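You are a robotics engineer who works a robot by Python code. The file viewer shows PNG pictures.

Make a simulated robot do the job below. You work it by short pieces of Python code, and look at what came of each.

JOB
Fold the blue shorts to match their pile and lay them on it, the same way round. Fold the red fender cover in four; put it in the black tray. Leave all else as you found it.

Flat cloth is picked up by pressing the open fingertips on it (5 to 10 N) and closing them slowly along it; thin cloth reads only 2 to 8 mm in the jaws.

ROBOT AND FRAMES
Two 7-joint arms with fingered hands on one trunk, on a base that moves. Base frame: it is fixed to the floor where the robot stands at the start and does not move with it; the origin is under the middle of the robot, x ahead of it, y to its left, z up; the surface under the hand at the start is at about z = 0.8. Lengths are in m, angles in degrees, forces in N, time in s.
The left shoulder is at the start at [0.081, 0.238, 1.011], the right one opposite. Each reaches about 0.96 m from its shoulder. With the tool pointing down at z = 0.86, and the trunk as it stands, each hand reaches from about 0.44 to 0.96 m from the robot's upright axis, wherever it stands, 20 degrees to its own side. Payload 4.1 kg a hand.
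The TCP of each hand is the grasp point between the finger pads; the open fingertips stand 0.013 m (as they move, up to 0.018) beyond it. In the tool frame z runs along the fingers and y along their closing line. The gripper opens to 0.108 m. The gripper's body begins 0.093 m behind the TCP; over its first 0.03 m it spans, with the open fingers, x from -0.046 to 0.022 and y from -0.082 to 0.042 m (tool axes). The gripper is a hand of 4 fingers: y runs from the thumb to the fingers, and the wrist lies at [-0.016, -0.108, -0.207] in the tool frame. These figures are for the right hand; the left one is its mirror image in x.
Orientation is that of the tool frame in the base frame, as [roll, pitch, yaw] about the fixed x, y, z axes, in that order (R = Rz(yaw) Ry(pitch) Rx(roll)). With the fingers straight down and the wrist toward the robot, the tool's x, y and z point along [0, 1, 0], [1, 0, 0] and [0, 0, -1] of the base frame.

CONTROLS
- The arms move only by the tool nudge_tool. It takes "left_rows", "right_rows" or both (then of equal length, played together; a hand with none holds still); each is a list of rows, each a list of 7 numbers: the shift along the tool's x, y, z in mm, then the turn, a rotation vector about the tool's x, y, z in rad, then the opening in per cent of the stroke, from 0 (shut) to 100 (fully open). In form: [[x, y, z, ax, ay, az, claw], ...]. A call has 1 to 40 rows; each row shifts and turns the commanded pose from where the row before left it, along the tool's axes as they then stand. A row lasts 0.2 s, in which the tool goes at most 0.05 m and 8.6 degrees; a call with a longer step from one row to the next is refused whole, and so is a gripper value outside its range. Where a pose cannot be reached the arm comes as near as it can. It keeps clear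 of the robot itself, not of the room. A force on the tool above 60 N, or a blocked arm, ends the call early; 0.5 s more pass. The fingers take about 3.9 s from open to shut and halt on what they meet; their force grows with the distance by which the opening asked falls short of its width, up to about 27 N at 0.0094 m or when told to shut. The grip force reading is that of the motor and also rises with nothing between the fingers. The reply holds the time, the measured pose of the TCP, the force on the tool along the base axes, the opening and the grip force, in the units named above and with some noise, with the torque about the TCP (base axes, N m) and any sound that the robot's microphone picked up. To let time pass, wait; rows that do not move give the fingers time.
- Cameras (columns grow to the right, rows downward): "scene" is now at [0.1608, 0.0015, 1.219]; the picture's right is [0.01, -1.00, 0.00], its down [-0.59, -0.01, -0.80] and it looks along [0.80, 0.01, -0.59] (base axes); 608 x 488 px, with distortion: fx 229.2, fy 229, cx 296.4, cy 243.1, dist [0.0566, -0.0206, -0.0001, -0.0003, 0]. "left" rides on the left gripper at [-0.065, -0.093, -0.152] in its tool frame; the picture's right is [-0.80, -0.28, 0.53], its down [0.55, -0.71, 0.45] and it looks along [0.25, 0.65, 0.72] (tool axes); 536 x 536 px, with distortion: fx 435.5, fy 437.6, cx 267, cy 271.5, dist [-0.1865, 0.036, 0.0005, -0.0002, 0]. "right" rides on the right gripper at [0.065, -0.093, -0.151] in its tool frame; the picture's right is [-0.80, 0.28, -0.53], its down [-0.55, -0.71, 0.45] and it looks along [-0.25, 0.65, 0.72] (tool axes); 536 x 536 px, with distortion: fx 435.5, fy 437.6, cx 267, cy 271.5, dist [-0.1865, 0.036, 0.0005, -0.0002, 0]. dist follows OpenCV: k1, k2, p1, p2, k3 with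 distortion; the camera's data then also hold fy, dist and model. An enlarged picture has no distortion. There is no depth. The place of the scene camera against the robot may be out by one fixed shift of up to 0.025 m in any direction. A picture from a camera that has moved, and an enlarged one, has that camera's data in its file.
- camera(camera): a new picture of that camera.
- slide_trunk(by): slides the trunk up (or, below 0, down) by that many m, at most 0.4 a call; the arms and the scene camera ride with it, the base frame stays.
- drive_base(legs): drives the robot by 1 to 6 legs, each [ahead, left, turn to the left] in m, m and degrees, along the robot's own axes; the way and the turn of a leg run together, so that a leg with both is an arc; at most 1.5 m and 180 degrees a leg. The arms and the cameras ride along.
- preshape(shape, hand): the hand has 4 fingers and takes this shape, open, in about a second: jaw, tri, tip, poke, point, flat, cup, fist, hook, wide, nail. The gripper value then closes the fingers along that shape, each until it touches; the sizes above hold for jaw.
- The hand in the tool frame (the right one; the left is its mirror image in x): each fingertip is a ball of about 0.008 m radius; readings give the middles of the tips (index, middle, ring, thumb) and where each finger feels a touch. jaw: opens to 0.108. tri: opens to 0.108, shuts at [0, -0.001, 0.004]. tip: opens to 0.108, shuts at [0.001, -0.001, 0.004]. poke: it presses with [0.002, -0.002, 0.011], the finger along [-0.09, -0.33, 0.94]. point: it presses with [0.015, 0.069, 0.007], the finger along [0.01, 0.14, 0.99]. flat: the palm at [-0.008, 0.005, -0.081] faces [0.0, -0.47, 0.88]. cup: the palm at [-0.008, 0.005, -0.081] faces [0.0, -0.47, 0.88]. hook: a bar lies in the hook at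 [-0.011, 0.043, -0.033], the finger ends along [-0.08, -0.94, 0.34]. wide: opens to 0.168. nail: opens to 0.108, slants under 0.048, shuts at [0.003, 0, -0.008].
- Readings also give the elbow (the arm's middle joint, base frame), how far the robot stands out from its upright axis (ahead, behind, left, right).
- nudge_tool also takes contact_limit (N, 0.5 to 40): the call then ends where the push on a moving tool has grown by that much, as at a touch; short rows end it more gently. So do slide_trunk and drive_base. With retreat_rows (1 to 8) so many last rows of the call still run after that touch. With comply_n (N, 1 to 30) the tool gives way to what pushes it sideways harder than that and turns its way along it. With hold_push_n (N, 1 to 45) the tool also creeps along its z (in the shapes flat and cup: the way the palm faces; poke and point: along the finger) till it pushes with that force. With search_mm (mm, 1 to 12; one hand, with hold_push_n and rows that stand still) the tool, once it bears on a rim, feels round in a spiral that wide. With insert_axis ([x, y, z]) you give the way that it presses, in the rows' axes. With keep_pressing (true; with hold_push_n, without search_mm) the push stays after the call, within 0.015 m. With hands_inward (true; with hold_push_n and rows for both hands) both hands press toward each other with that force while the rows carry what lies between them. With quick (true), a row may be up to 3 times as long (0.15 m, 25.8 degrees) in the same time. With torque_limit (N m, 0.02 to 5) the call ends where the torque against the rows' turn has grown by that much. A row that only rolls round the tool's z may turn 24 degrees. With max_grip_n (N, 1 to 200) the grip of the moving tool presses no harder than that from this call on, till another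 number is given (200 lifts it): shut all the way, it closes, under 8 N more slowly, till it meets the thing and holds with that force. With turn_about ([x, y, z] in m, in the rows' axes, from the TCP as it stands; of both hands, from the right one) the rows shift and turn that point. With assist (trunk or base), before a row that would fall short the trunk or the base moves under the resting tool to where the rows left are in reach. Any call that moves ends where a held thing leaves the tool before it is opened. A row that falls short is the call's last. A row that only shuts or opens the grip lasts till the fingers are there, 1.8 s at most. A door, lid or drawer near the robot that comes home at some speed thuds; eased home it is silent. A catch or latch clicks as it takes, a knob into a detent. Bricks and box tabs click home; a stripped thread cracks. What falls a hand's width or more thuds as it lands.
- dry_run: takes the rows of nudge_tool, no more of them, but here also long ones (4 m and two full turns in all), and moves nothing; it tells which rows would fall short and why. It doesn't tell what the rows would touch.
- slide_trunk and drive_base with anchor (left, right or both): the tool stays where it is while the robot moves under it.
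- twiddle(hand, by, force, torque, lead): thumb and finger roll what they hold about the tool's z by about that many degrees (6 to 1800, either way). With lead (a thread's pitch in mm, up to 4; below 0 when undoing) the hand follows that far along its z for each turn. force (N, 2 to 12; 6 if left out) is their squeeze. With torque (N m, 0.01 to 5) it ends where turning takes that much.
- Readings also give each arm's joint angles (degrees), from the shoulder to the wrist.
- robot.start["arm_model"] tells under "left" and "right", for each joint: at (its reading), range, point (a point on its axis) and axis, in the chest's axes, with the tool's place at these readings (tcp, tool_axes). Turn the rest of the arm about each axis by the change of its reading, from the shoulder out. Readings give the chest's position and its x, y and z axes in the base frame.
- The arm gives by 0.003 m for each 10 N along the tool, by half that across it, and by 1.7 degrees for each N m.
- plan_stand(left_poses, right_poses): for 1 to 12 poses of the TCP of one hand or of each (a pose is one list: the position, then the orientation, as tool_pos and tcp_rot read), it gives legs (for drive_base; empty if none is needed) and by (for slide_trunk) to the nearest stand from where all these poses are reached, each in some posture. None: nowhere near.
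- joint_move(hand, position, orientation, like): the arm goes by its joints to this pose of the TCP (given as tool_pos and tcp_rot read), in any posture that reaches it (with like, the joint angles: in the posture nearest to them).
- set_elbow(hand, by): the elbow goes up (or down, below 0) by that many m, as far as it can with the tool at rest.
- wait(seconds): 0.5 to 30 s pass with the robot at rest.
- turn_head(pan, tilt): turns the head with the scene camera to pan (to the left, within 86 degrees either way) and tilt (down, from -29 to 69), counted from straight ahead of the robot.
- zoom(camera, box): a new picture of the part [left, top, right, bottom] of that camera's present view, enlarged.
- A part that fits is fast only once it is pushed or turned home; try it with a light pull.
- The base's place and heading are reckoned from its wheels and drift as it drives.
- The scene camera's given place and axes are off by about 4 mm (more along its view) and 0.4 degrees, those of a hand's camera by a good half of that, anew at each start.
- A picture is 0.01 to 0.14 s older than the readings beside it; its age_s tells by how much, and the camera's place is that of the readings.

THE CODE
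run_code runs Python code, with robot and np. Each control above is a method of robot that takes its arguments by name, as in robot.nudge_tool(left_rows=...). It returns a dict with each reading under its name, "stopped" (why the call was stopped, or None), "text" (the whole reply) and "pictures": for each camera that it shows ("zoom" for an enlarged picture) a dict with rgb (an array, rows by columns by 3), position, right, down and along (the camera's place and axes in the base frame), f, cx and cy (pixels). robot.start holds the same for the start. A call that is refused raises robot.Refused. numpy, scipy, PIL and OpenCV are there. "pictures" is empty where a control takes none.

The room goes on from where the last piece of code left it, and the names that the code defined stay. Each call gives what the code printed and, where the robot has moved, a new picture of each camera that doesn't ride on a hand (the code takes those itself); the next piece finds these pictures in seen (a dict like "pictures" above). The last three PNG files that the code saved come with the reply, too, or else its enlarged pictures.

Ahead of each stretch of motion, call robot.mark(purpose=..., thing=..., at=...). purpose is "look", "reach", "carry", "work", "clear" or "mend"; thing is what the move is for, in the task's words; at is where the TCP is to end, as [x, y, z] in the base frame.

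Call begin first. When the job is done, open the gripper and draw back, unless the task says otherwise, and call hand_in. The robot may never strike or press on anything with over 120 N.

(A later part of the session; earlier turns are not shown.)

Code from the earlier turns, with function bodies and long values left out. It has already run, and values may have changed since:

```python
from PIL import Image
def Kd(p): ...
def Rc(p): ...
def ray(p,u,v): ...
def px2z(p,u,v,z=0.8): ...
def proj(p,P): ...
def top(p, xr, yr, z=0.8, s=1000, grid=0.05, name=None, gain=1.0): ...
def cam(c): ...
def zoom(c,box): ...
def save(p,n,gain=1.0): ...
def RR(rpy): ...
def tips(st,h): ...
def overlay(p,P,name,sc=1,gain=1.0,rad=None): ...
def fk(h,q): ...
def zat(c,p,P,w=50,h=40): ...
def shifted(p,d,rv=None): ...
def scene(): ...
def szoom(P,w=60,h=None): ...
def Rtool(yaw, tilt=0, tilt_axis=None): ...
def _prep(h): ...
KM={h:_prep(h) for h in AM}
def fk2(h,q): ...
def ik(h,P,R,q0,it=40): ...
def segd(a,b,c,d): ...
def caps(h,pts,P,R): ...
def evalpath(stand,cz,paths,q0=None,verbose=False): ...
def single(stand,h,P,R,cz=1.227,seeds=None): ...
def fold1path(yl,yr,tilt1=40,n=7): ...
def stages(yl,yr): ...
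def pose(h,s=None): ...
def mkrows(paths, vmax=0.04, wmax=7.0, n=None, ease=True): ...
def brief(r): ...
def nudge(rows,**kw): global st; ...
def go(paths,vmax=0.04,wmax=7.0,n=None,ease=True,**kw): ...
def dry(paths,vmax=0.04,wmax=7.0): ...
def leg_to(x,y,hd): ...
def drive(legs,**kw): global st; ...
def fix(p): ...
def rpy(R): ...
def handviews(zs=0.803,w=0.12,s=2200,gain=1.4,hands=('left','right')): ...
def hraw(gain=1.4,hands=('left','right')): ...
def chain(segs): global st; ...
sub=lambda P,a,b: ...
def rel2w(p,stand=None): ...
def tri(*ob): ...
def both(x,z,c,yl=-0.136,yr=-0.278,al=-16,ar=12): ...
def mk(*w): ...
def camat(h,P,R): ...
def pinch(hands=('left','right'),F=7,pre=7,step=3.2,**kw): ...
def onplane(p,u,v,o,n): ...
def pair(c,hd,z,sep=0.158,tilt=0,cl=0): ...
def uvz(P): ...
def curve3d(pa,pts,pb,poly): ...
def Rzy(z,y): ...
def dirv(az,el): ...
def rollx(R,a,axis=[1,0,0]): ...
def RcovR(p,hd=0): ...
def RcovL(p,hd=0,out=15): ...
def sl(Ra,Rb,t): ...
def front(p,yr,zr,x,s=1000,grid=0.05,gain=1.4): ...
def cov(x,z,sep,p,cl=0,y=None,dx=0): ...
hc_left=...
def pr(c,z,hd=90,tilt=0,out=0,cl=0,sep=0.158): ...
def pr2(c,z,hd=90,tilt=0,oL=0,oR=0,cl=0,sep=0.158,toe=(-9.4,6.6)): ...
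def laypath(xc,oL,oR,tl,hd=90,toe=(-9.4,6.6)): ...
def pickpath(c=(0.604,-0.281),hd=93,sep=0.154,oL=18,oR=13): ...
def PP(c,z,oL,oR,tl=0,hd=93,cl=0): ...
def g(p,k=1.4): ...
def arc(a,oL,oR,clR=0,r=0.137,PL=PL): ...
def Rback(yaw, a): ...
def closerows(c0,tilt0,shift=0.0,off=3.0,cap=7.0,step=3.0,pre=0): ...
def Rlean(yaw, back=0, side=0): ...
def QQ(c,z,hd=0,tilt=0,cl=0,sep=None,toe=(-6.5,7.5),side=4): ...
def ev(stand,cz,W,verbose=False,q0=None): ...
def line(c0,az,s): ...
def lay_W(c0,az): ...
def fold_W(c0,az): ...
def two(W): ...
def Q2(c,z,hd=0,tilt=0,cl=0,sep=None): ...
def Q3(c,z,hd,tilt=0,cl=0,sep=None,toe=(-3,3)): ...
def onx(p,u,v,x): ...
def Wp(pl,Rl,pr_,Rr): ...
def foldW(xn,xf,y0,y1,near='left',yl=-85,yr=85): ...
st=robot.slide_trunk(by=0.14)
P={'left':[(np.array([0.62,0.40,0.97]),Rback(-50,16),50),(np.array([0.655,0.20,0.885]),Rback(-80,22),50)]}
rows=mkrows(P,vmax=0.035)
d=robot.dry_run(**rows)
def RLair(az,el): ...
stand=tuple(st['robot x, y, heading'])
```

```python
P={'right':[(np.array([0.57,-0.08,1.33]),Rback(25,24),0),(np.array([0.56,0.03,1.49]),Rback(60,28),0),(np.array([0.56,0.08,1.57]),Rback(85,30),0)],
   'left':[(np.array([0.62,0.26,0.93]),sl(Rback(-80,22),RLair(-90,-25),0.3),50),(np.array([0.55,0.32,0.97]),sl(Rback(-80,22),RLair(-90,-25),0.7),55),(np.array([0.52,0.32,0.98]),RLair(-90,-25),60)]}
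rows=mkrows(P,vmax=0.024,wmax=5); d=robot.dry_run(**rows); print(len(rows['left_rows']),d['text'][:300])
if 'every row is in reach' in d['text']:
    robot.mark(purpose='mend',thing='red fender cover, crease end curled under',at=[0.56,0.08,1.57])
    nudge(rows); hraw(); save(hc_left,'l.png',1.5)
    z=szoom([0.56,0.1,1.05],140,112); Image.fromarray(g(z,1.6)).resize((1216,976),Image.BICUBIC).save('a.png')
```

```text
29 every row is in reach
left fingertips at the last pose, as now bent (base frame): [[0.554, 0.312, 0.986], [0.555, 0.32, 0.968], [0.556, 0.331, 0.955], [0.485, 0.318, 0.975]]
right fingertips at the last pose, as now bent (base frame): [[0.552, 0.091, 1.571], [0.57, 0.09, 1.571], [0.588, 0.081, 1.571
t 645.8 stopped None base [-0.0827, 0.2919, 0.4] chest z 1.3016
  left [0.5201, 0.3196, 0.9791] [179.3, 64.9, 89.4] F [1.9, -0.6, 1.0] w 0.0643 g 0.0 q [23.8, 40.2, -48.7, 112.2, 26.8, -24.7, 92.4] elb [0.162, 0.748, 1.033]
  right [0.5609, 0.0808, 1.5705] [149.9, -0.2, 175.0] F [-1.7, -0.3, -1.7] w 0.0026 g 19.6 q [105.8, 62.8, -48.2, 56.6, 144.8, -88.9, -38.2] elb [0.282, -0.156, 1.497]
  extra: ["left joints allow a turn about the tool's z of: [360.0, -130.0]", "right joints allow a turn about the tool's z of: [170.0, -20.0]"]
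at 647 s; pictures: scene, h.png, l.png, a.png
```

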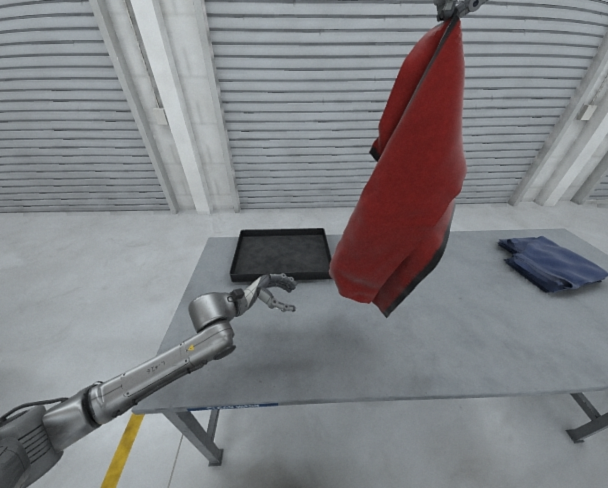

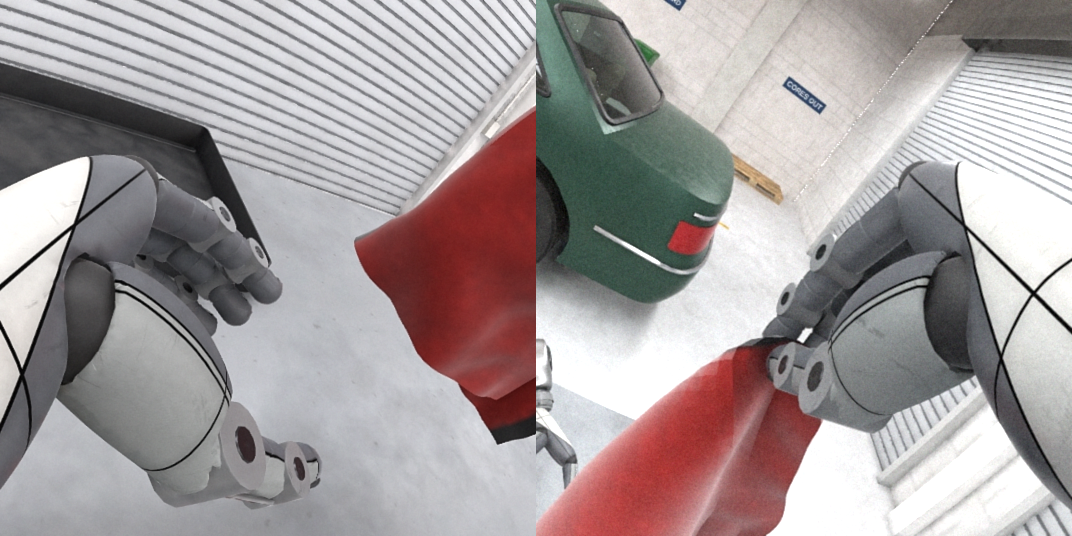

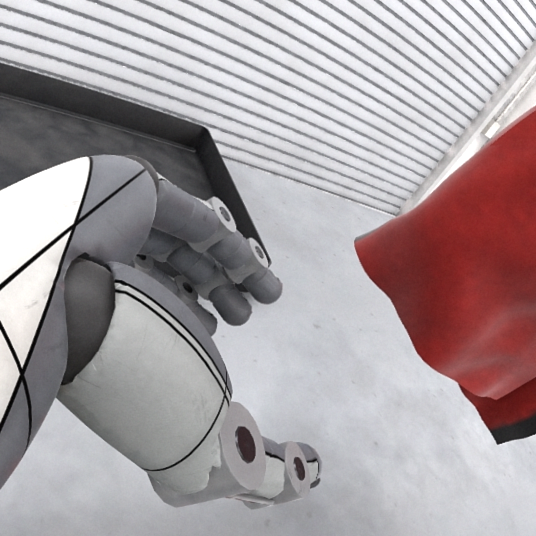

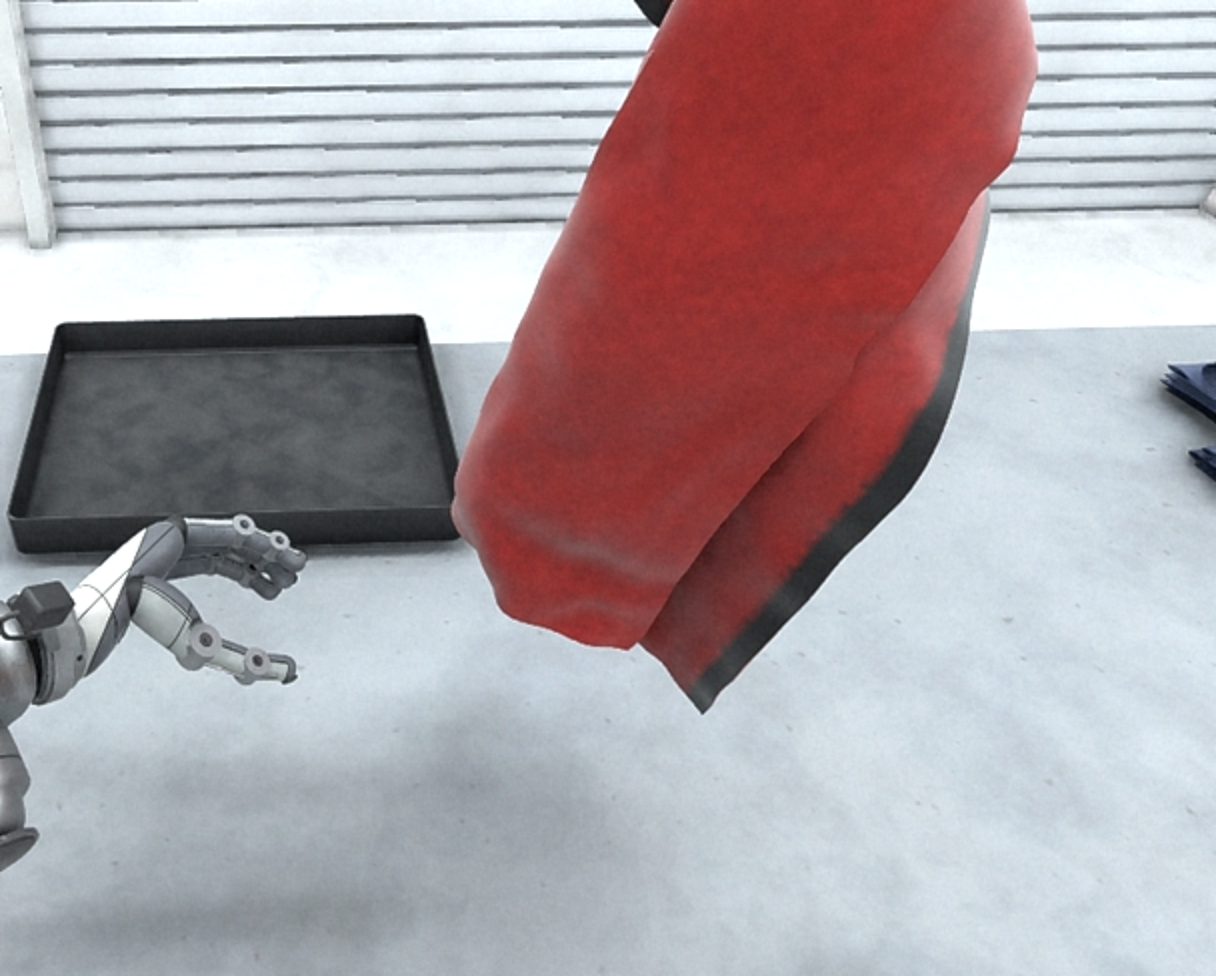

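```python
st=robot.wait(seconds=1.5)
zl=zoom('left',[310,170,536,450]); save(zl,'l.png',1.7)
z=szoom([0.56,0.16,0.98],50,40); Image.fromarray(g(z,1.6)).resize((1216,976),Image.BICUBIC).save('a.png')
```

```text
at 651 s; pictures: scene, l.png, a.png
```

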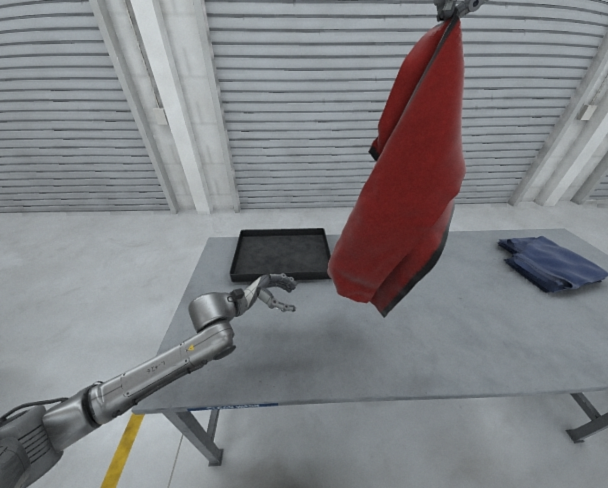

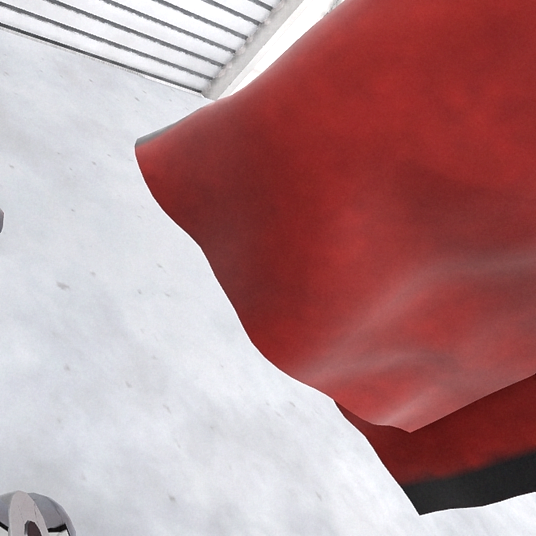

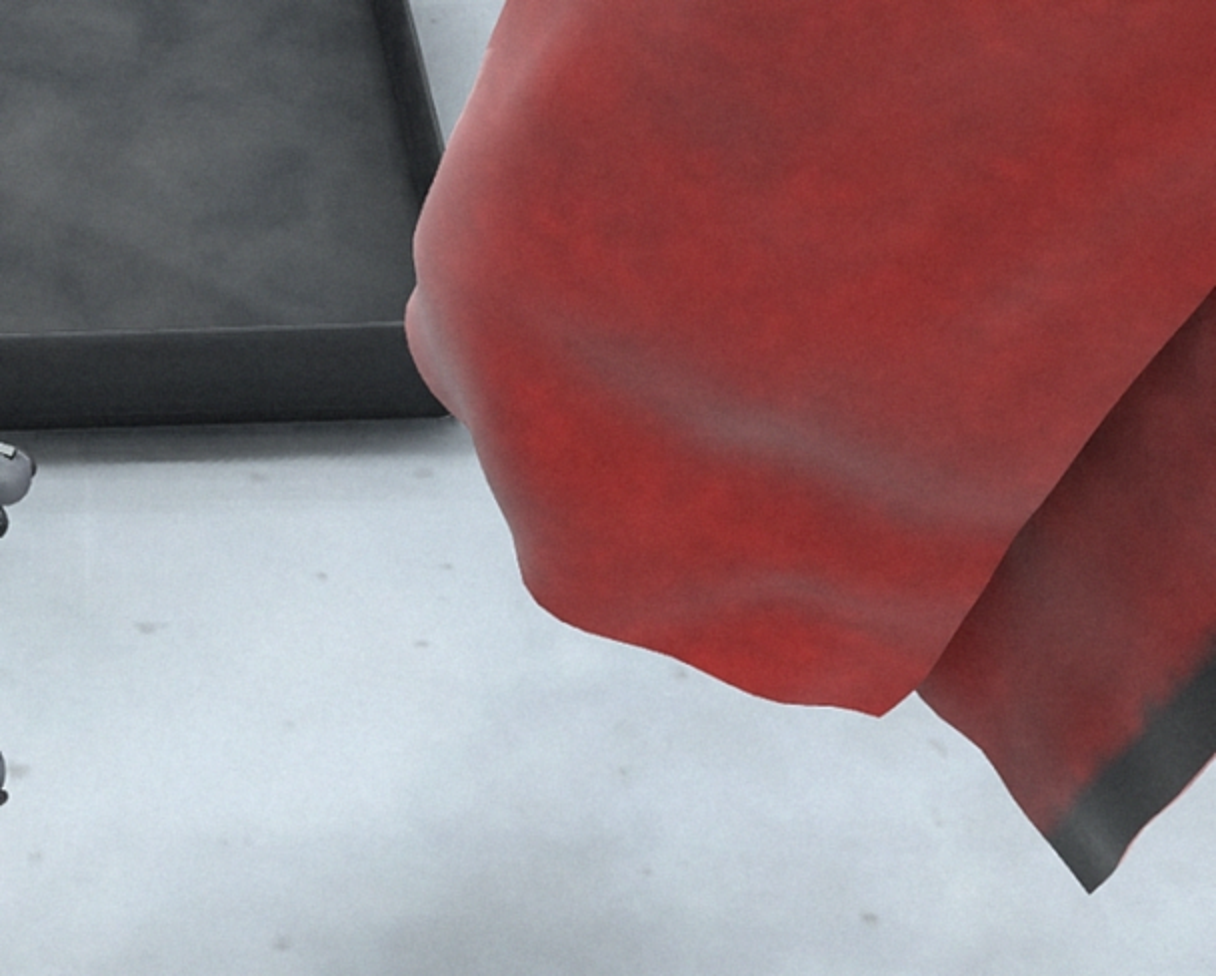

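```python
print('L1c',tri((zl,410,432),(z,880/2,716/2)))
print('L2c',tri((zl,420,514),(z,1091/2,893/2)))
eL=[(410,432),(370,423),(333,400),(290,378),(255,345),(228,297),(202,247),(165,210),(143,180),(135,150)]
eS=np.array([(880,716),(780,703),(670,657),(580,630),(530,598),(512,540),(470,428),(425,380),(406,325),(415,285)])/2
# dense epipolar match
t=np.linspace(0,len(eS)-1,400); dS=np.c_[np.interp(t,range(len(eS)),eS[:,0]),np.interp(t,range(len(eS)),eS[:,1])]
for u,v in eL:
    best=[]
    for k,(a,b) in enumerate(dS):
        Pq,e=tri((zl,u,v),(z,a,b)); best.append((e[0]+e[1],k,Pq))
    best.sort(key=lambda r:r[0]); print((u,v),best[0][0].__round__(1),(dS[best[0][1]]*2).round(),best[0][2])
```

```text
L1c (array([0.5055, 0.1016, 0.9603]), [1.4, 1.0])
L2c (array([0.4879, 0.0454, 0.9158]), [3.9, 3.4])
(410, 432) 0.2 [792. 705.] [0.5    0.1259 0.9711]
(370, 423) 0.3 [768. 698.] [0.5097 0.1279 0.9609]
(333, 400) 0.3 [689. 665.] [0.5186 0.1458 0.9622]
(290, 378) 0.3 [598. 635.] [0.5269 0.167  0.9631]
(255, 345) 0.2 [528. 591.] [0.5377 0.1834 0.9671]
(228, 297) 0.4 [505. 521.] [0.5573 0.1869 0.9703]
(202, 247) 0.7 [479. 451.] [0.5776 0.1917 0.9748]
(165, 210) 0.3 [441. 397.] [0.5973 0.1992 0.974 ]
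(143, 180) 0.2 [416. 353.] [0.6118 0.2045 0.9756]
(135, 150) 0.2 [410. 306.] [0.6254 0.2049 0.9801]
at 651 s; pictures: none, as the robot has not moved
```

```python
for G_ in ((0.50,0.22),(0.48,0.30),(0.44,0.25),(0.50,0.35)):
  for yr in (110,120,130):
    for tl in (15,30):
      w=evalpath(stand,1.30,{'right':[([*G_,1.57],Rback(100,tl)),([*G_,1.57],Rback(yr,tl))]})
      if w['err']<0.002: print('R',G_,yr,tl,round(w['lim'],2),np.degrees(evalpath.q['right']).round())
  Hh=np.array([G_[0]-0.005,G_[1]+0.135,0.99])
  for az in (-130,-140,-150,-160):
      w=evalpath(stand,1.30,{'left':[(Hh-0.1*dirv(az+20,-25),RLair(az+20,-25)),(Hh-0.07*dirv(az,-25),RLair(az,-25)),(Hh,RLair(az,-25))]})
      if w['err']<0.002: print('  L',G_,az,round(w['lim'],2),np.degrees(evalpath.q['left']).round())
print(np.degrees(KM['right']['lim']).round())
```

```text
R (0.5, 0.22) 110 15 0.94 [ 112.   42.  -37.   49.  135. -109.  -39.]
R (0.5, 0.22) 110 30 0.88 [ 101.   42.  -22.   57.  135. -101.  -34.]
R (0.5, 0.22) 120 30 0.98 [ 106.   36.  -21.   42.  136. -113.  -41.]
  L (0.5, 0.22) -130 0.77 [  70.   51. -108.   84.   19.   42.  119.]
  L (0.5, 0.22) -140 0.76 [  70.   46. -107.   72.    9.   56.  126.]
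  L (0.5, 0.22) -150 0.76 [  69.   40. -105.   59.    2.   69.  128.]
R (0.48, 0.3) 110 15 0.88 [ 112.   36.  -35.   55.  132. -102.  -33.]
R (0.48, 0.3) 110 30 0.81 [101.  36. -22.  64. 131. -93. -29.]
R (0.48, 0.3) 120 15 0.97 [ 116.   31.  -33.   42.  134. -112.  -43.]
R (0.48, 0.3) 120 30 0.9 [ 105.   32.  -21.   51.  135. -104.  -37.]
  L (0.48, 0.3) -130 0.74 [  64.   60. -104.   84.   10.   49.  122.]
  L (0.48, 0.3) -140 0.74 [  65.   54. -104.   74.    3.   61.  126.]
  L (0.48, 0.3) -150 0.76 [  66.   48. -103.   63.   -2.   74.  127.]
  L (0.48, 0.3) -160 0.93 [  68.   42. -107.   52.   -4.   86.  124.]
R (0.44, 0.25) 110 15 0.87 [ 108.   45.  -33.   69.  137. -100.  -27.]
R (0.44, 0.25) 110 30 0.83 [ 96.  43. -19.  76. 136. -92. -23.]
R (0.44, 0.25) 120 15 0.93 [ 109.   41.  -32.   61.  141. -107.  -35.]
R (0.44, 0.25) 120 30 0.88 [  99.   39.  -18.   66.  140. -101.  -29.]
R (0.44, 0.25) 130 30 0.96 [ 102.   35.  -17.   56.  143. -110.  -35.]
  L (0.44, 0.25) -130 0.76 [  66.   60. -106.   97.   16.   37.  116.]
  L (0.44, 0.25) -140 0.75 [  67.   55. -106.   87.    7.   50.  123.]
  L (0.44, 0.25) -150 0.76 [  68.   50. -106.   77.   -0.   62.  126.]
  L (0.44, 0.25) -160 0.76 [  69.   44. -105.   67.   -6.   73.  126.]
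R (0.5, 0.35) 110 15 0.9 [ 117.   27.  -35.   41.  127. -103.  -38.]
R (0.5, 0.35) 110 30 0.81 [106.  30. -23.  54. 128. -93. -33.]
R (0.5, 0.35) 120 30 0.93 [ 112.   24.  -20.   34.  128. -107.  -44.]
  L (0.5, 0.35) -130 0.73 [  62.   60. -102.   75.    7.   58.  125.]
  L (0.5, 0.35) -140 0.74 [  63.   54. -101.   63.    1.   71.  126.]
  L (0.5, 0.35) -150 0.91 [  66.   47. -106.   52.   -0.   83.  124.]
[[ -66.  170.]
 [ -23.  147.]
 [-147.  147.]
 [   2.  144.]
 [-164.  164.]
 [-115.  115.]
 [-172.  172.]]
at 651 s; pictures: none, as the robot has not moved
```

```python
P={'right':[(np.array([0.545,0.105,1.57]),Rback(95,30),0),(np.array([0.505,0.18,1.57]),Rback(107,30),0),(np.array([0.47,0.26,1.57]),Rback(118,30),0)],
   'left':[(np.array([0.55,0.42,1.0]),RLair(-112,-25),60),(np.array([0.575,0.475,1.03]),RLair(-135,-25),60),(np.array([0.555,0.47,1.035]),RLair(-150,-25),60)]}
rows=mkrows(P,vmax=0.016,wmax=4); d=robot.dry_run(**rows); print(len(rows['left_rows']),d['text'][:300])
if 'every row is in reach' in d['text']:
    robot.mark(purpose='reach',thing='red fender cover, other crease end',at=[0.47,0.39,1.0])
    nudge(rows); st=robot.wait(seconds=1.5); hraw(); save(hc_left,'l.png',1.6)
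    z=szoom([0.47,0.36,0.99],80,64); Image.fromarray(g(z,1.6)).resize((1216,976),Image.BICUBIC).save('a.png')
```

```text
23 every row is in reach
left fingertips at the last pose, as now bent (base frame): [[0.569, 0.432, 1.041], [0.576, 0.437, 1.024], [0.586, 0.441, 1.009], [0.535, 0.505, 1.03]]
right fingertips at the last pose, as now bent (base frame): [[0.456, 0.264, 1.57], [0.474, 0.272, 1.57], [0.492, 0.276, 1.57]
t 659.5 stopped None base [-0.0827, 0.2919, 0.4] chest z 1.3021
  left [0.5561, 0.471, 1.034] [180.0, 65.4, 30.2] F [-0.9, 0.1, -0.7] w 0.0643 g 0.1 q [75.5, 39.3, -125.6, 40.0, 19.3, 92.2, 122.2] elb [0.358, 0.674, 1.249]
  right [0.469, 0.2594, 1.5692] [150.2, 0.2, -152.1] F [-1.5, -0.6, -1.5] w 0.0026 g 19.9 q [103.9, 42.6, -31.6, 61.0, 146.9, -96.8, -37.4] elb [0.35, -0.049, 1.478]
  extra: ["left joints allow a turn about the tool's z of: [10.0, -60.0]", "right joints allow a turn about the tool's z of: [180.0, -20.0]"]
at 663 s; pictures: scene, h.png, l.png, a.png
```

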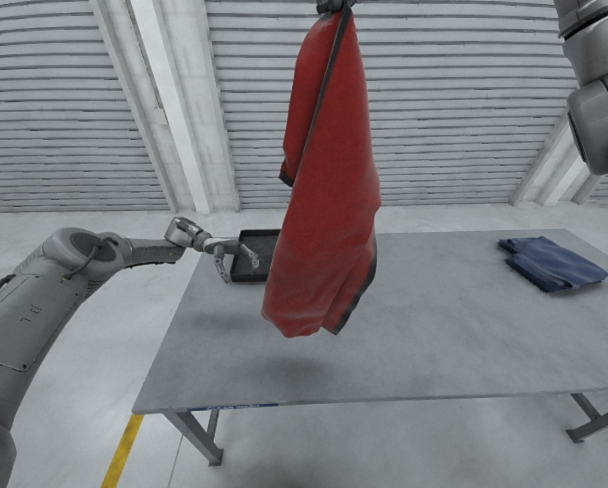

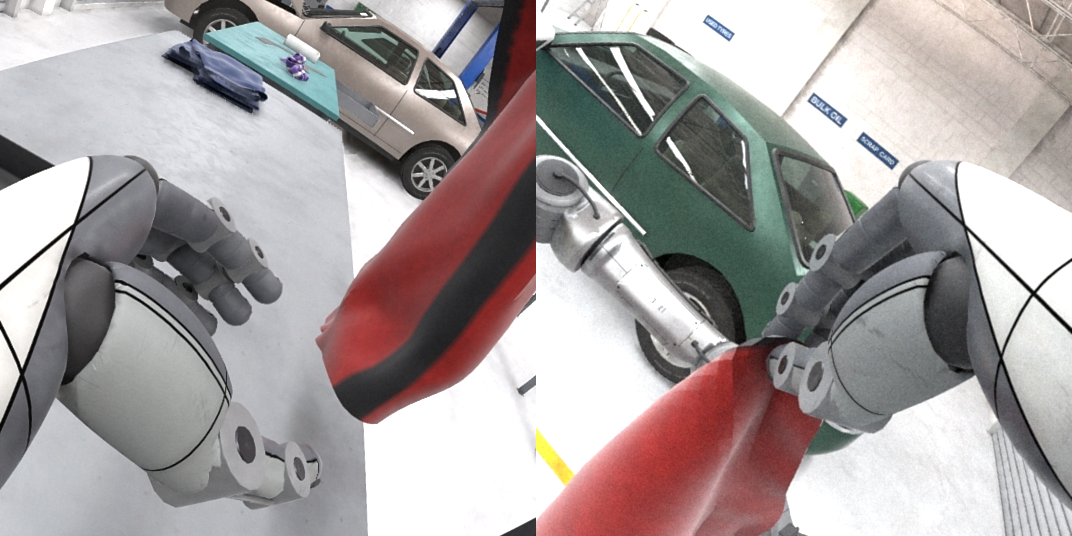

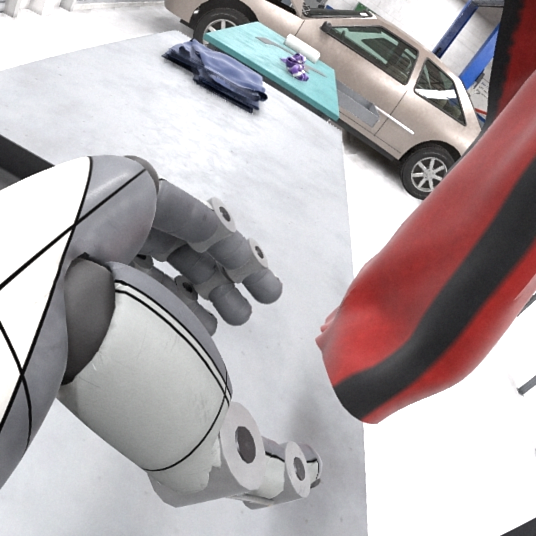

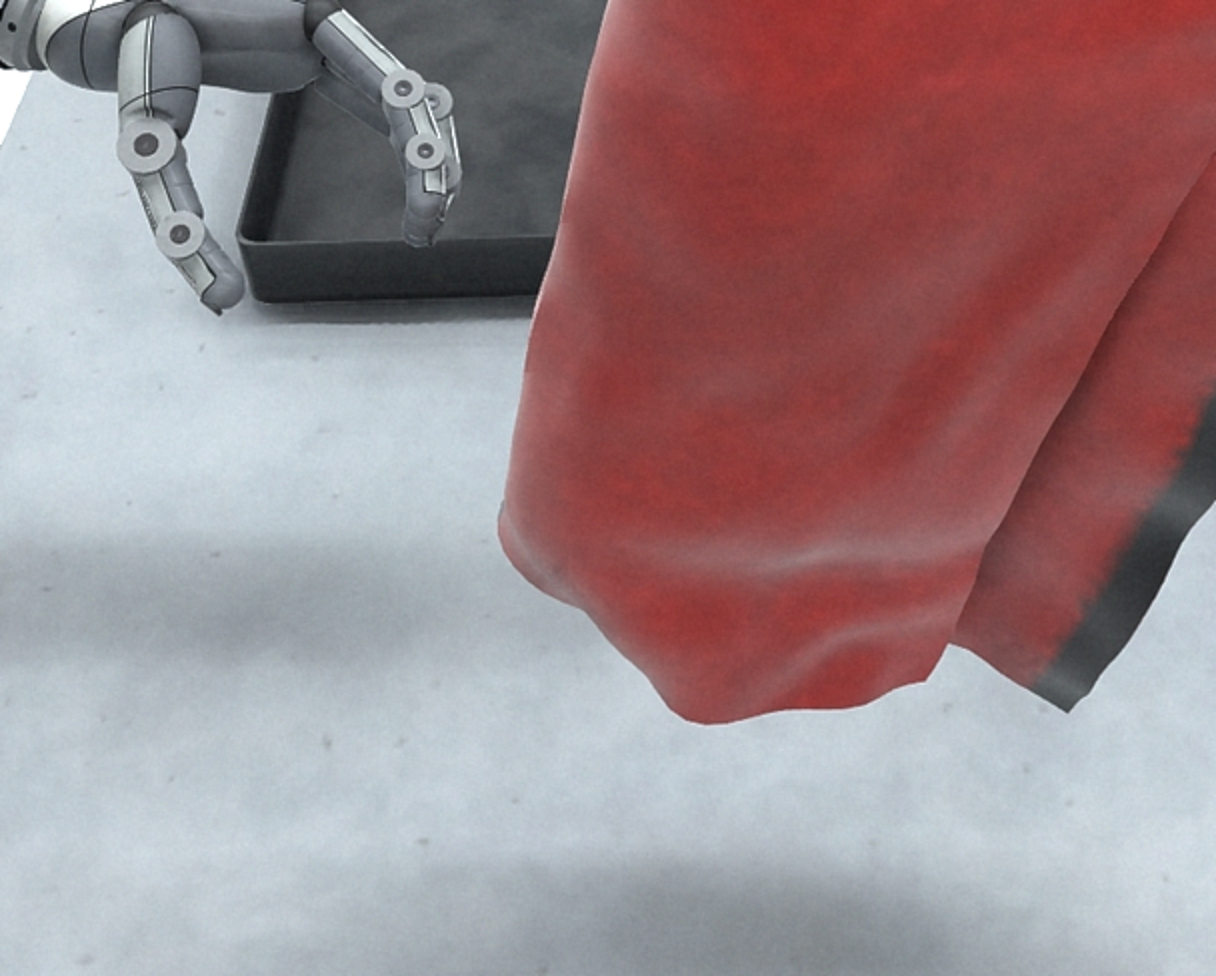

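```python
hl=cam('left'); z=szoom([0.47,0.36,0.99],80,64)
print(tri((hl,362,420),(z,501/2,520/2)))
Hs=tri((hl,362,420),(z,501/2,520/2))[0]
for nm,(u,v) in dict(outer_b=(362,420),inner_b=(336,388),silh=(322,350),silh2=(378,423)).items(): print(nm,px2z(hl,u,v,Hs[2]).round(3))
R_=pose('left')[1]
for nm,(u,v) in dict(outer_b=(362,420),inner_b=(336,388),silh=(322,350),silh2=(378,423)).items(): print(nm,'tool',(R_.T@(px2z(hl,u,v,Hs[2])-pose('left')[0])).round(3))
```

```text
(array([0.4635, 0.406 , 0.9749]), [11.0, 10.3])
outer_b [0.461 0.414 0.975]
inner_b [0.483 0.398 0.975]
silh [0.497 0.37  0.975]
silh2 [0.447 0.409 0.975]
outer_b tool [0.007 0.002 0.126]
inner_b tool [0.012 0.026 0.115]
silh tool [0.011 0.058 0.118]
silh2 tool [ 0.002 -0.001  0.139]
at 664 s; pictures: 931_zoom.png
```

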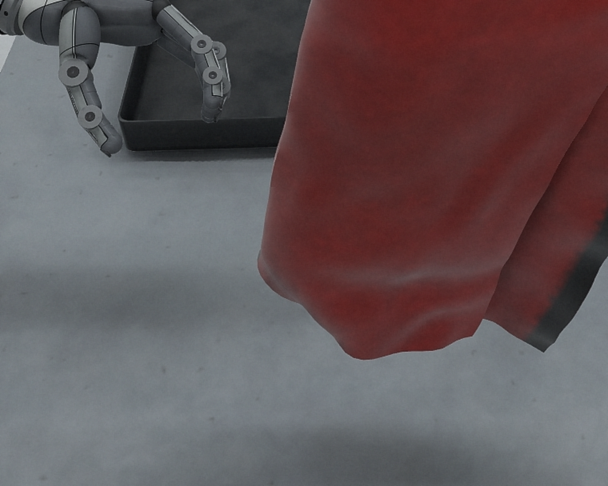

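```python
P0,R0=pose('left'); Cc=P0+R0@np.array([0.008,0.030,0.134]); print(Cc)
azH=-130; RH=RLair(azH,-25); Cc[2]=1.0
P={'left':[(Cc-0.06*RH[:,2],RH,80)]}
rows=mkrows(P,vmax=0.014,wmax=4); d=robot.dry_run(**rows); print(len(rows['left_rows']),d['text'][:300])
if 'every row is in reach' in d['text']:
    nudge(rows); st=robot.wait(seconds=1.0)
    hl=cam('left'); z=szoom([0.48,0.40,0.99],60,48); hl2=cam('left')
    Image.fromarray(np.hstack([g(hl,1.6),g(hl2,1.6)])).save('l.png'); Image.fromarray(g(z,1.6)).resize((1216,976),Image.BICUBIC).save('a.png')
```

```text
[0.46876765 0.38556017 0.97094448]
7 every row is in reach
left fingertips at the last pose, as now bent (base frame): [[0.529, 0.395, 1.032], [0.534, 0.401, 1.015], [0.542, 0.409, 1.0], [0.472, 0.452, 1.021]]
t 666.2 stopped None base [-0.0827, 0.2919, 0.4] chest z 1.3015
  left [0.5034, 0.4268, 1.0257] [179.8, 65.2, 49.2] F [-0.7, -0.7, 0.0] w 0.087 g 0.0 q [74.6, 58.7, -114.4, 85.0, 20.2, 50.6, 118.7] elb [0.301, 0.777, 1.295]
  right [0.469, 0.2599, 1.5692] [150.2, 0.2, -152.1] F [-1.7, 0.0, -1.6] w 0.0026 g 20.1 q [104.0, 42.5, -31.6, 60.8, 146.9, -97.0, -37.4] elb [0.35, -0.048, 1.478]
  extra: ["left joints allow a turn about the tool's z of: [70.0, -50.0]"]
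at 668 s; pictures: scene, l.png, a.png
```

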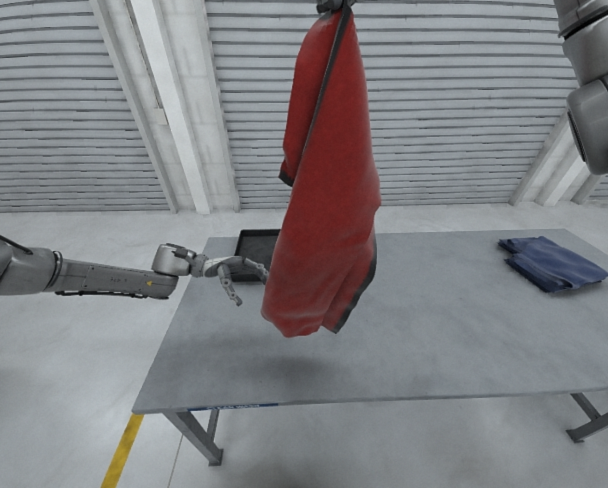

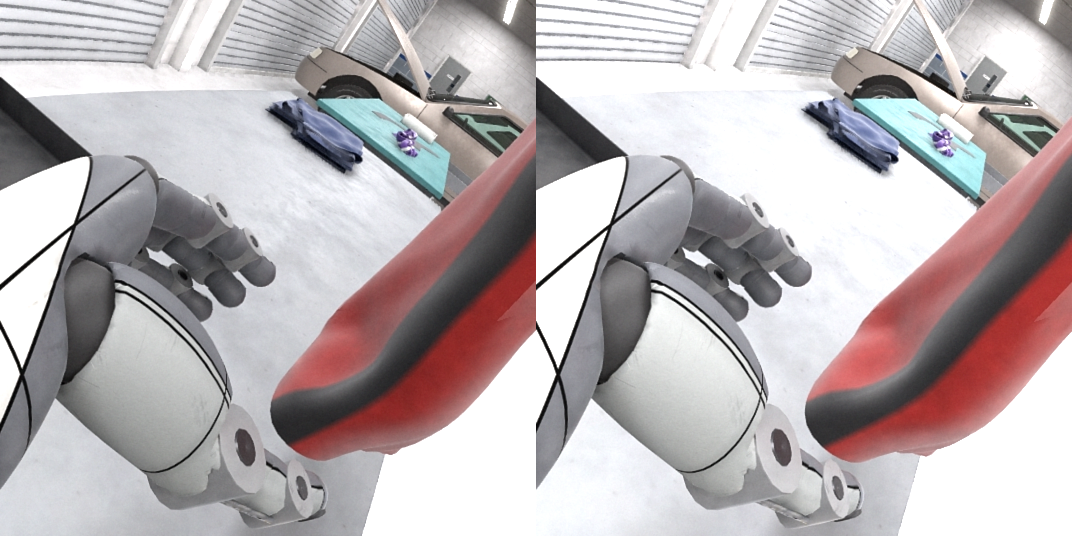

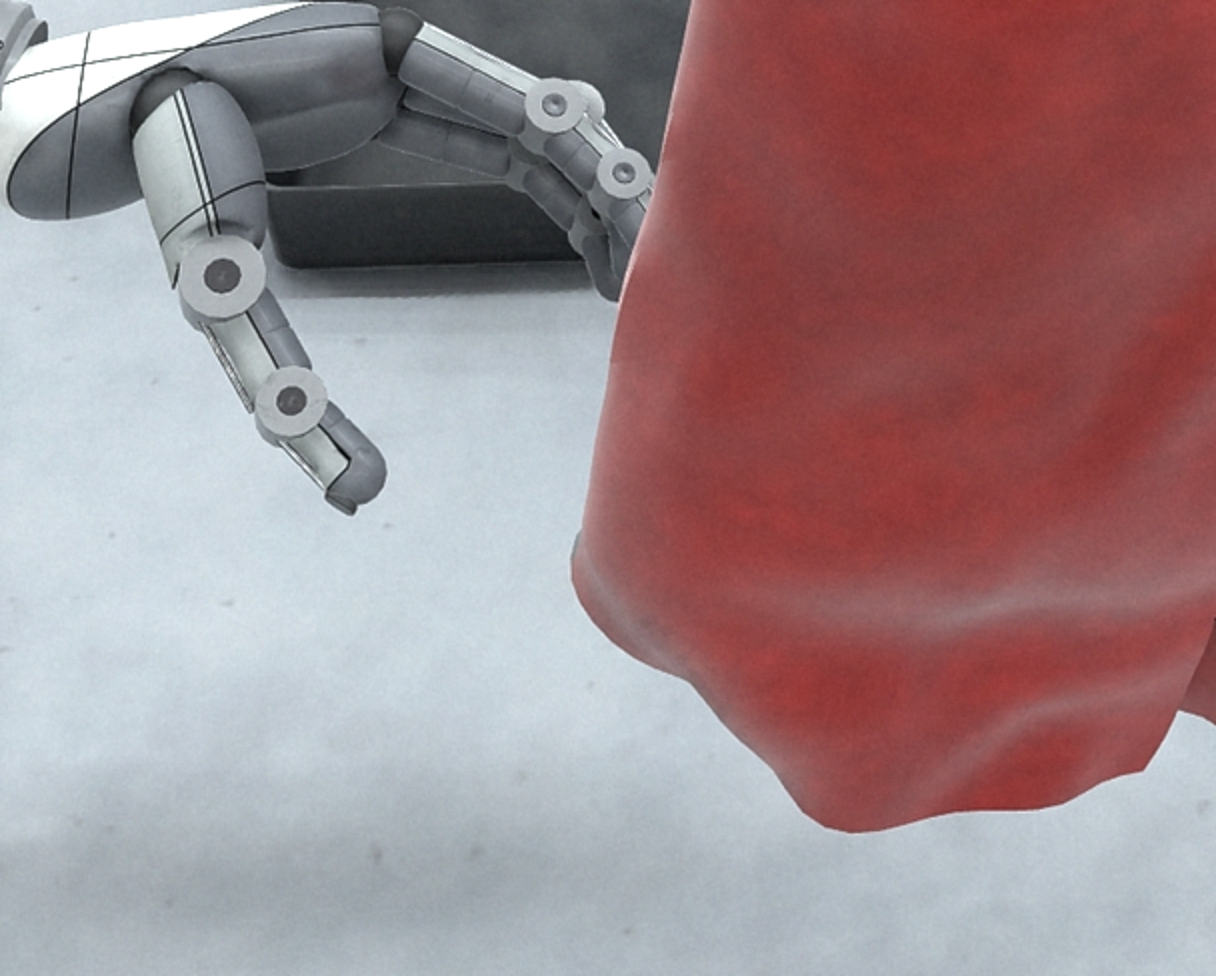

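```python
P0,R0=pose('left')
print(tri((hl,293,446),(z,572/2,555/2)), tri((hl,293,446),(hc_left,361,420)), tri((hl,273,401),(hc_left,335,388)))
print('bend',tri((hl,372,362),(hc_left,410,340)))
for Pq in (tri((hl,293,446),(z,572/2,555/2))[0],tri((hl,293,446),(hc_left,361,420))[0],tri((hl,273,401),(hc_left,335,388))[0],tri((hl,372,362),(hc_left,410,340))[0]):
    print((R0.T@(Pq-P0)).round(3))
for nm,(u,v) in dict(outer_b=(293,446),inner_b=(273,401),silh=(283,372),silh2=(325,460)).items(): print(nm,px2z(hl,u,v,0.978).round(3),'tool',(R0.T@(px2z(hl,u,v,0.978)-P0)).round(3))
```

```text
(array([0.4662, 0.4108, 0.9793]), [1.6, 1.6]) (array([0.4663, 0.4178, 0.9819]), [5.5, 4.3]) (array([0.4881, 0.4037, 0.9826]), [4.9, 4.0])
bend (array([0.465 , 0.3857, 1.0311]), [3.1, 2.4])
[ 0.027 -0.018  0.053]
[ 0.027 -0.022  0.047]
[0.028 0.004 0.043]
[-0.028 -0.002  0.049]
outer_b [0.465 0.41  0.978] tool [ 0.028 -0.018  0.054]
inner_b [0.488 0.395 0.978] tool [0.029 0.009 0.051]
silh [0.494 0.372 0.978] tool [0.023 0.028 0.064]
silh2 [0.447 0.403 0.978] tool [ 0.02  -0.027  0.07 ]
at 668 s; pictures: none, as the robot has not moved
```

```python
T=P0+R0@np.array([0.005,0.003,0.073])
robot.mark(purpose='reach',thing='red fender cover, other crease end',at=T.round(3).tolist())
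rows=chain([({'left':[(T,RH,78)]},dict(n=6))])
n=17; rows['left_rows']+=[[0,0,0,0,0,0,float(c)] for c in np.linspace(78,0,n+1)[1:]]+[[0,0,0,0,0,0,0]]*3
nudge(rows,max_grip_n=20); print(st['left_fingertips'])
hraw(); zl=zoom('left',[170,220,430,480]); save(zl,'l.png',1.7)
z=szoom([0.48,0.38,0.99],60,48); save(z,'a.png',1.6)
```

```text
t 675.1 stopped None base [-0.0827, 0.2919, 0.4] chest z 1.3015
  left [0.4646, 0.376, 0.9904] [-180.0, 64.7, 50.4] F [0.7, -1.0, -0.8] w 0.0061 g 19.6 q [69.5, 57.2, -110.3, 94.0, 21.4, 38.3, 113.5] elb [0.298, 0.776, 1.267]
  right [0.4689, 0.2598, 1.5692] [150.2, 0.2, -152.1] F [-1.7, 0.0, -1.5] w 0.0026 g 20.2 q [104.0, 42.5, -31.6, 60.8, 146.9, -97.0, -37.4] elb [0.35, -0.048, 1.478]
  extra: ['left_mean force: [0.71, -1.03, -1.08]', 'right_mean force: [-1.69, 0.05, -1.43]', "left joints allow a turn about the tool's z of: [90.0, -60.0]"]
[[-0.0105, 0.0106, 0.0043], [0.0096, 0.01, 0.003], [0.0267, 0.0065, 0.0006], [-0.0022, -0.0027, 0.0001]]
at 676 s; pictures: scene, h.png, l.png, a.png
```

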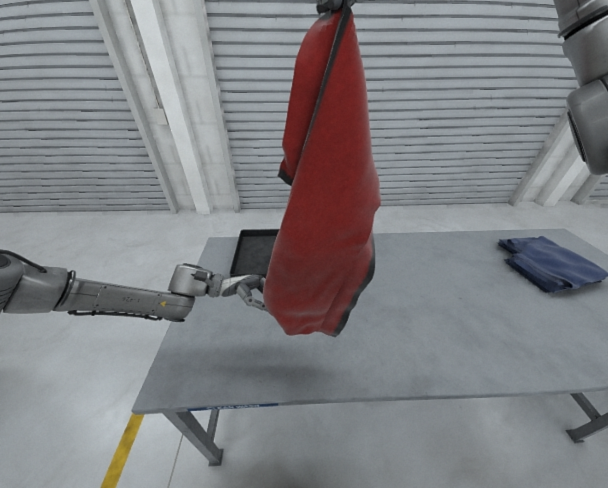

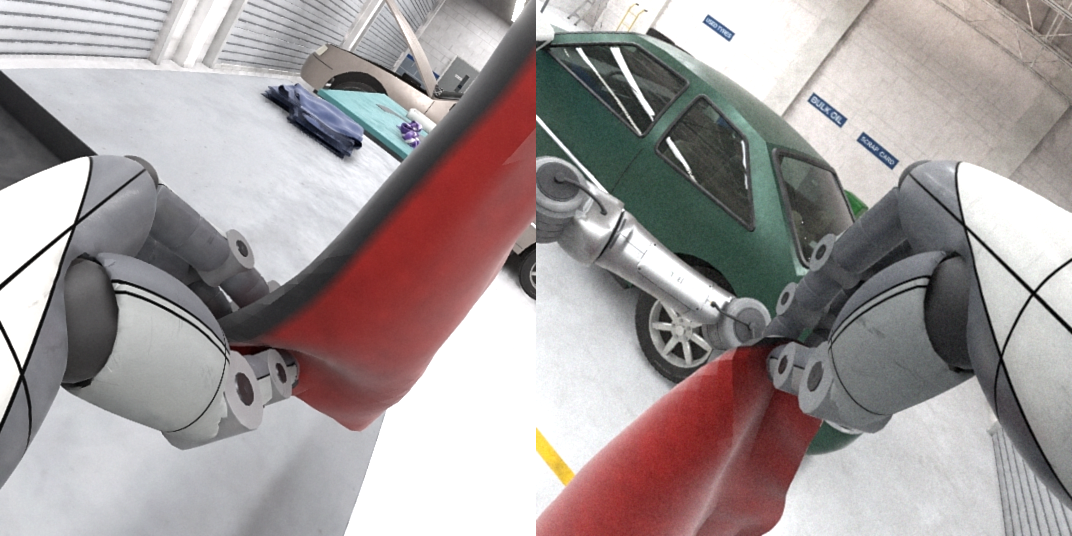

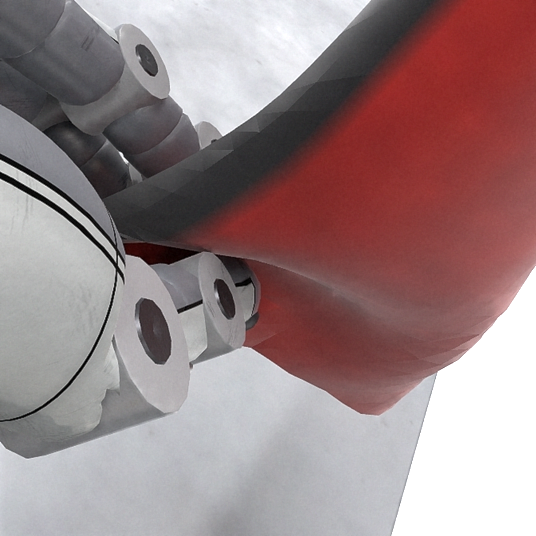

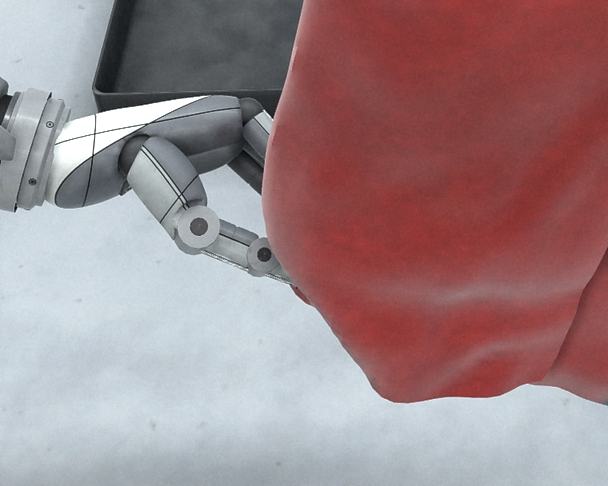

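```python
RLf=Rback(0,20); RRf=Rback(0,20)
def linepose(ang,c,L):
    d=np.array([0,np.sin(np.radians(ang)),-np.cos(np.radians(ang))])*L/2
    return np.array(c)+d,np.array(c)-d
Wl=[];Wr=[]
for ang,c,L,t,yr,tl in((30,(0.485,0.31,1.27),0.575,0.3,80,30),(58,(0.50,0.29,1.21),0.57,0.65,38,26),(90,(0.50,0.265,1.13),0.58,1.0,0,20)):
    a,b=linepose(ang,c,L); Wl.append((a,sl(RH,RLf,t),0)); Wr.append((b,Rback(yr,tl),0))
P={'left':Wl,'right':Wr}
rows=mkrows(P,vmax=0.026,wmax=5); d=robot.dry_run(**rows); print(len(rows['left_rows']),d['text'][:300])
if 'every row is in reach' in d['text']:
    robot.mark(purpose='mend',thing='red fender cover, straightening the first fold',at=Wr[-1][0].round(3).tolist())
    nudge(rows); hraw()
    z=szoom([0.5,0.265,1.02],190,150); Image.fromarray(g(z,1.6)).resize((1216,976),Image.BICUBIC).save('a.png')
```

```text
32 every row is in reach
left fingertips at the last pose, as now bent (base frame): [[0.513, 0.546, 1.129], [0.509, 0.565, 1.13], [0.505, 0.582, 1.132], [0.498, 0.553, 1.129]]
right fingertips at the last pose, as now bent (base frame): [[0.511, -0.017, 1.13], [0.511, -0.036, 1.13], [0.504, -0.054, 1.
t 683.2 stopped None base [-0.0827, 0.2919, 0.4] chest z 1.3014
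  left [0.5002, 0.5545, 1.1297] [160.2, 0.1, 89.7] F [-0.4, -0.1, -0.6] w 0.0058 g 19.8 q [89.3, 84.5, -111.8, 140.9, 10.3, -61.1, 109.4] elb [0.185, 0.855, 1.409]
  right [0.5004, -0.0261, 1.1303] [159.8, 0.4, 90.4] F [0.7, 2.7, 1.0] w 0.0022 g 20.3 q [47.7, 89.9, -64.6, 139.9, 17.1, -59.3, 90.0] elb [0.123, -0.312, 1.332]
  extra: ["left joints allow a turn about the tool's z of: [70.0, -80.0]", "right joints allow a turn about the tool's z of: [80.0, -40.0]"]
at 684 s; pictures: scene, h.png, a.png
```

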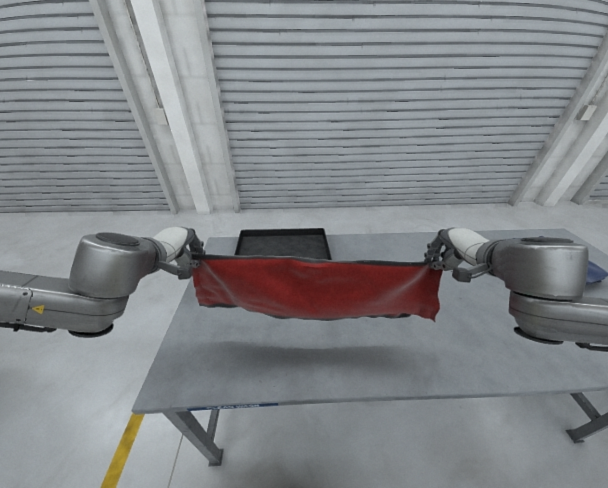

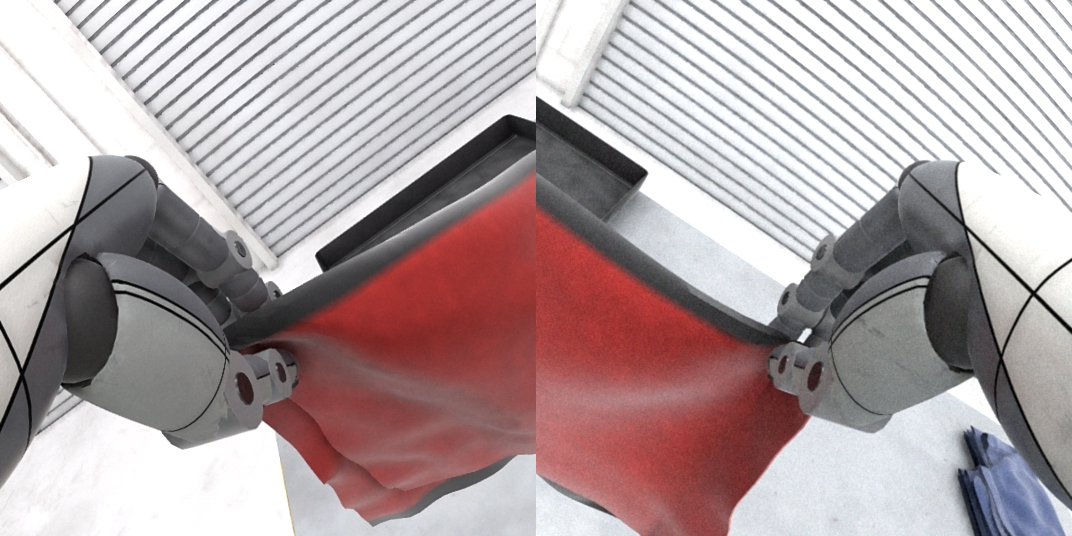

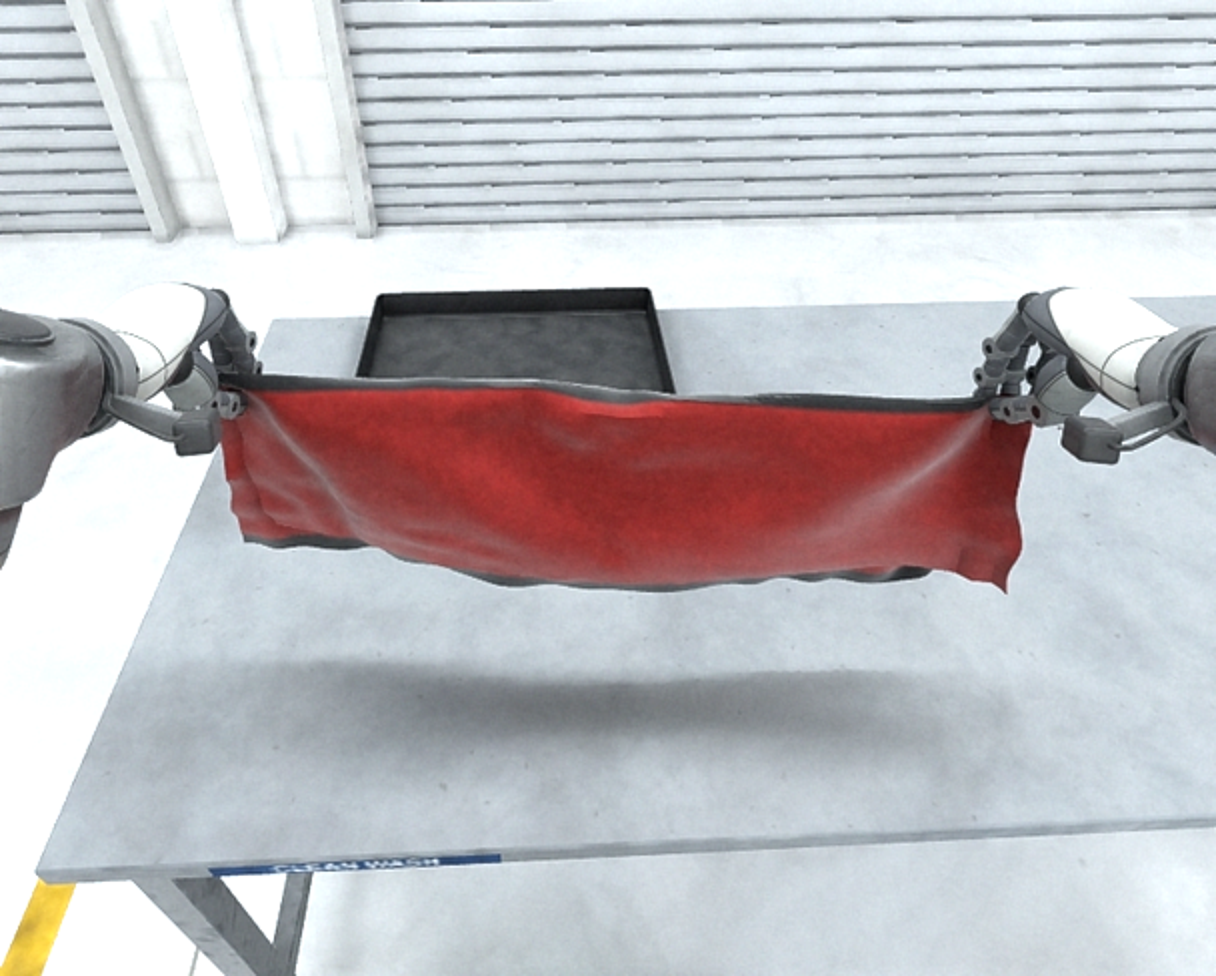

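```python
yc=0.264
def CLn(x,z,tl,sep=0.586,cl=0,toe=0): return ((np.array([x,yc+sep/2,z]),Rback(-toe,tl),cl),(np.array([x,yc-sep/2,z]),Rback(toe,tl),cl))
W1=[CLn(0.455,1.075,3,0.584),CLn(0.405,1.025,-10)]
W2=[CLn(0.45,0.99,-10),CLn(0.51,0.95,-10),CLn(0.57,0.895,-10),CLn(0.612,0.85,-10)]
rows=chain([(two(W1),dict(vmax=0.02,wmax=4)),(two(W2),dict(vmax=0.018))]); d=robot.dry_run(**rows); print(len(rows['left_rows']),d['text'][:500])
```

```text
31 every row is in reach
left fingertips at the last pose, as now bent (base frame): [[0.624, 0.55, 0.845], [0.621, 0.568, 0.846], [0.618, 0.585, 0.85], [0.611, 0.556, 0.851]]
right fingertips at the last pose, as now bent (base frame): [[0.619, -0.019, 0.843], [0.618, -0.037, 0.844], [0.614, -0.055, 0.848], [0.607, -0.025, 0.85]]
at 684 s; pictures: scene
```

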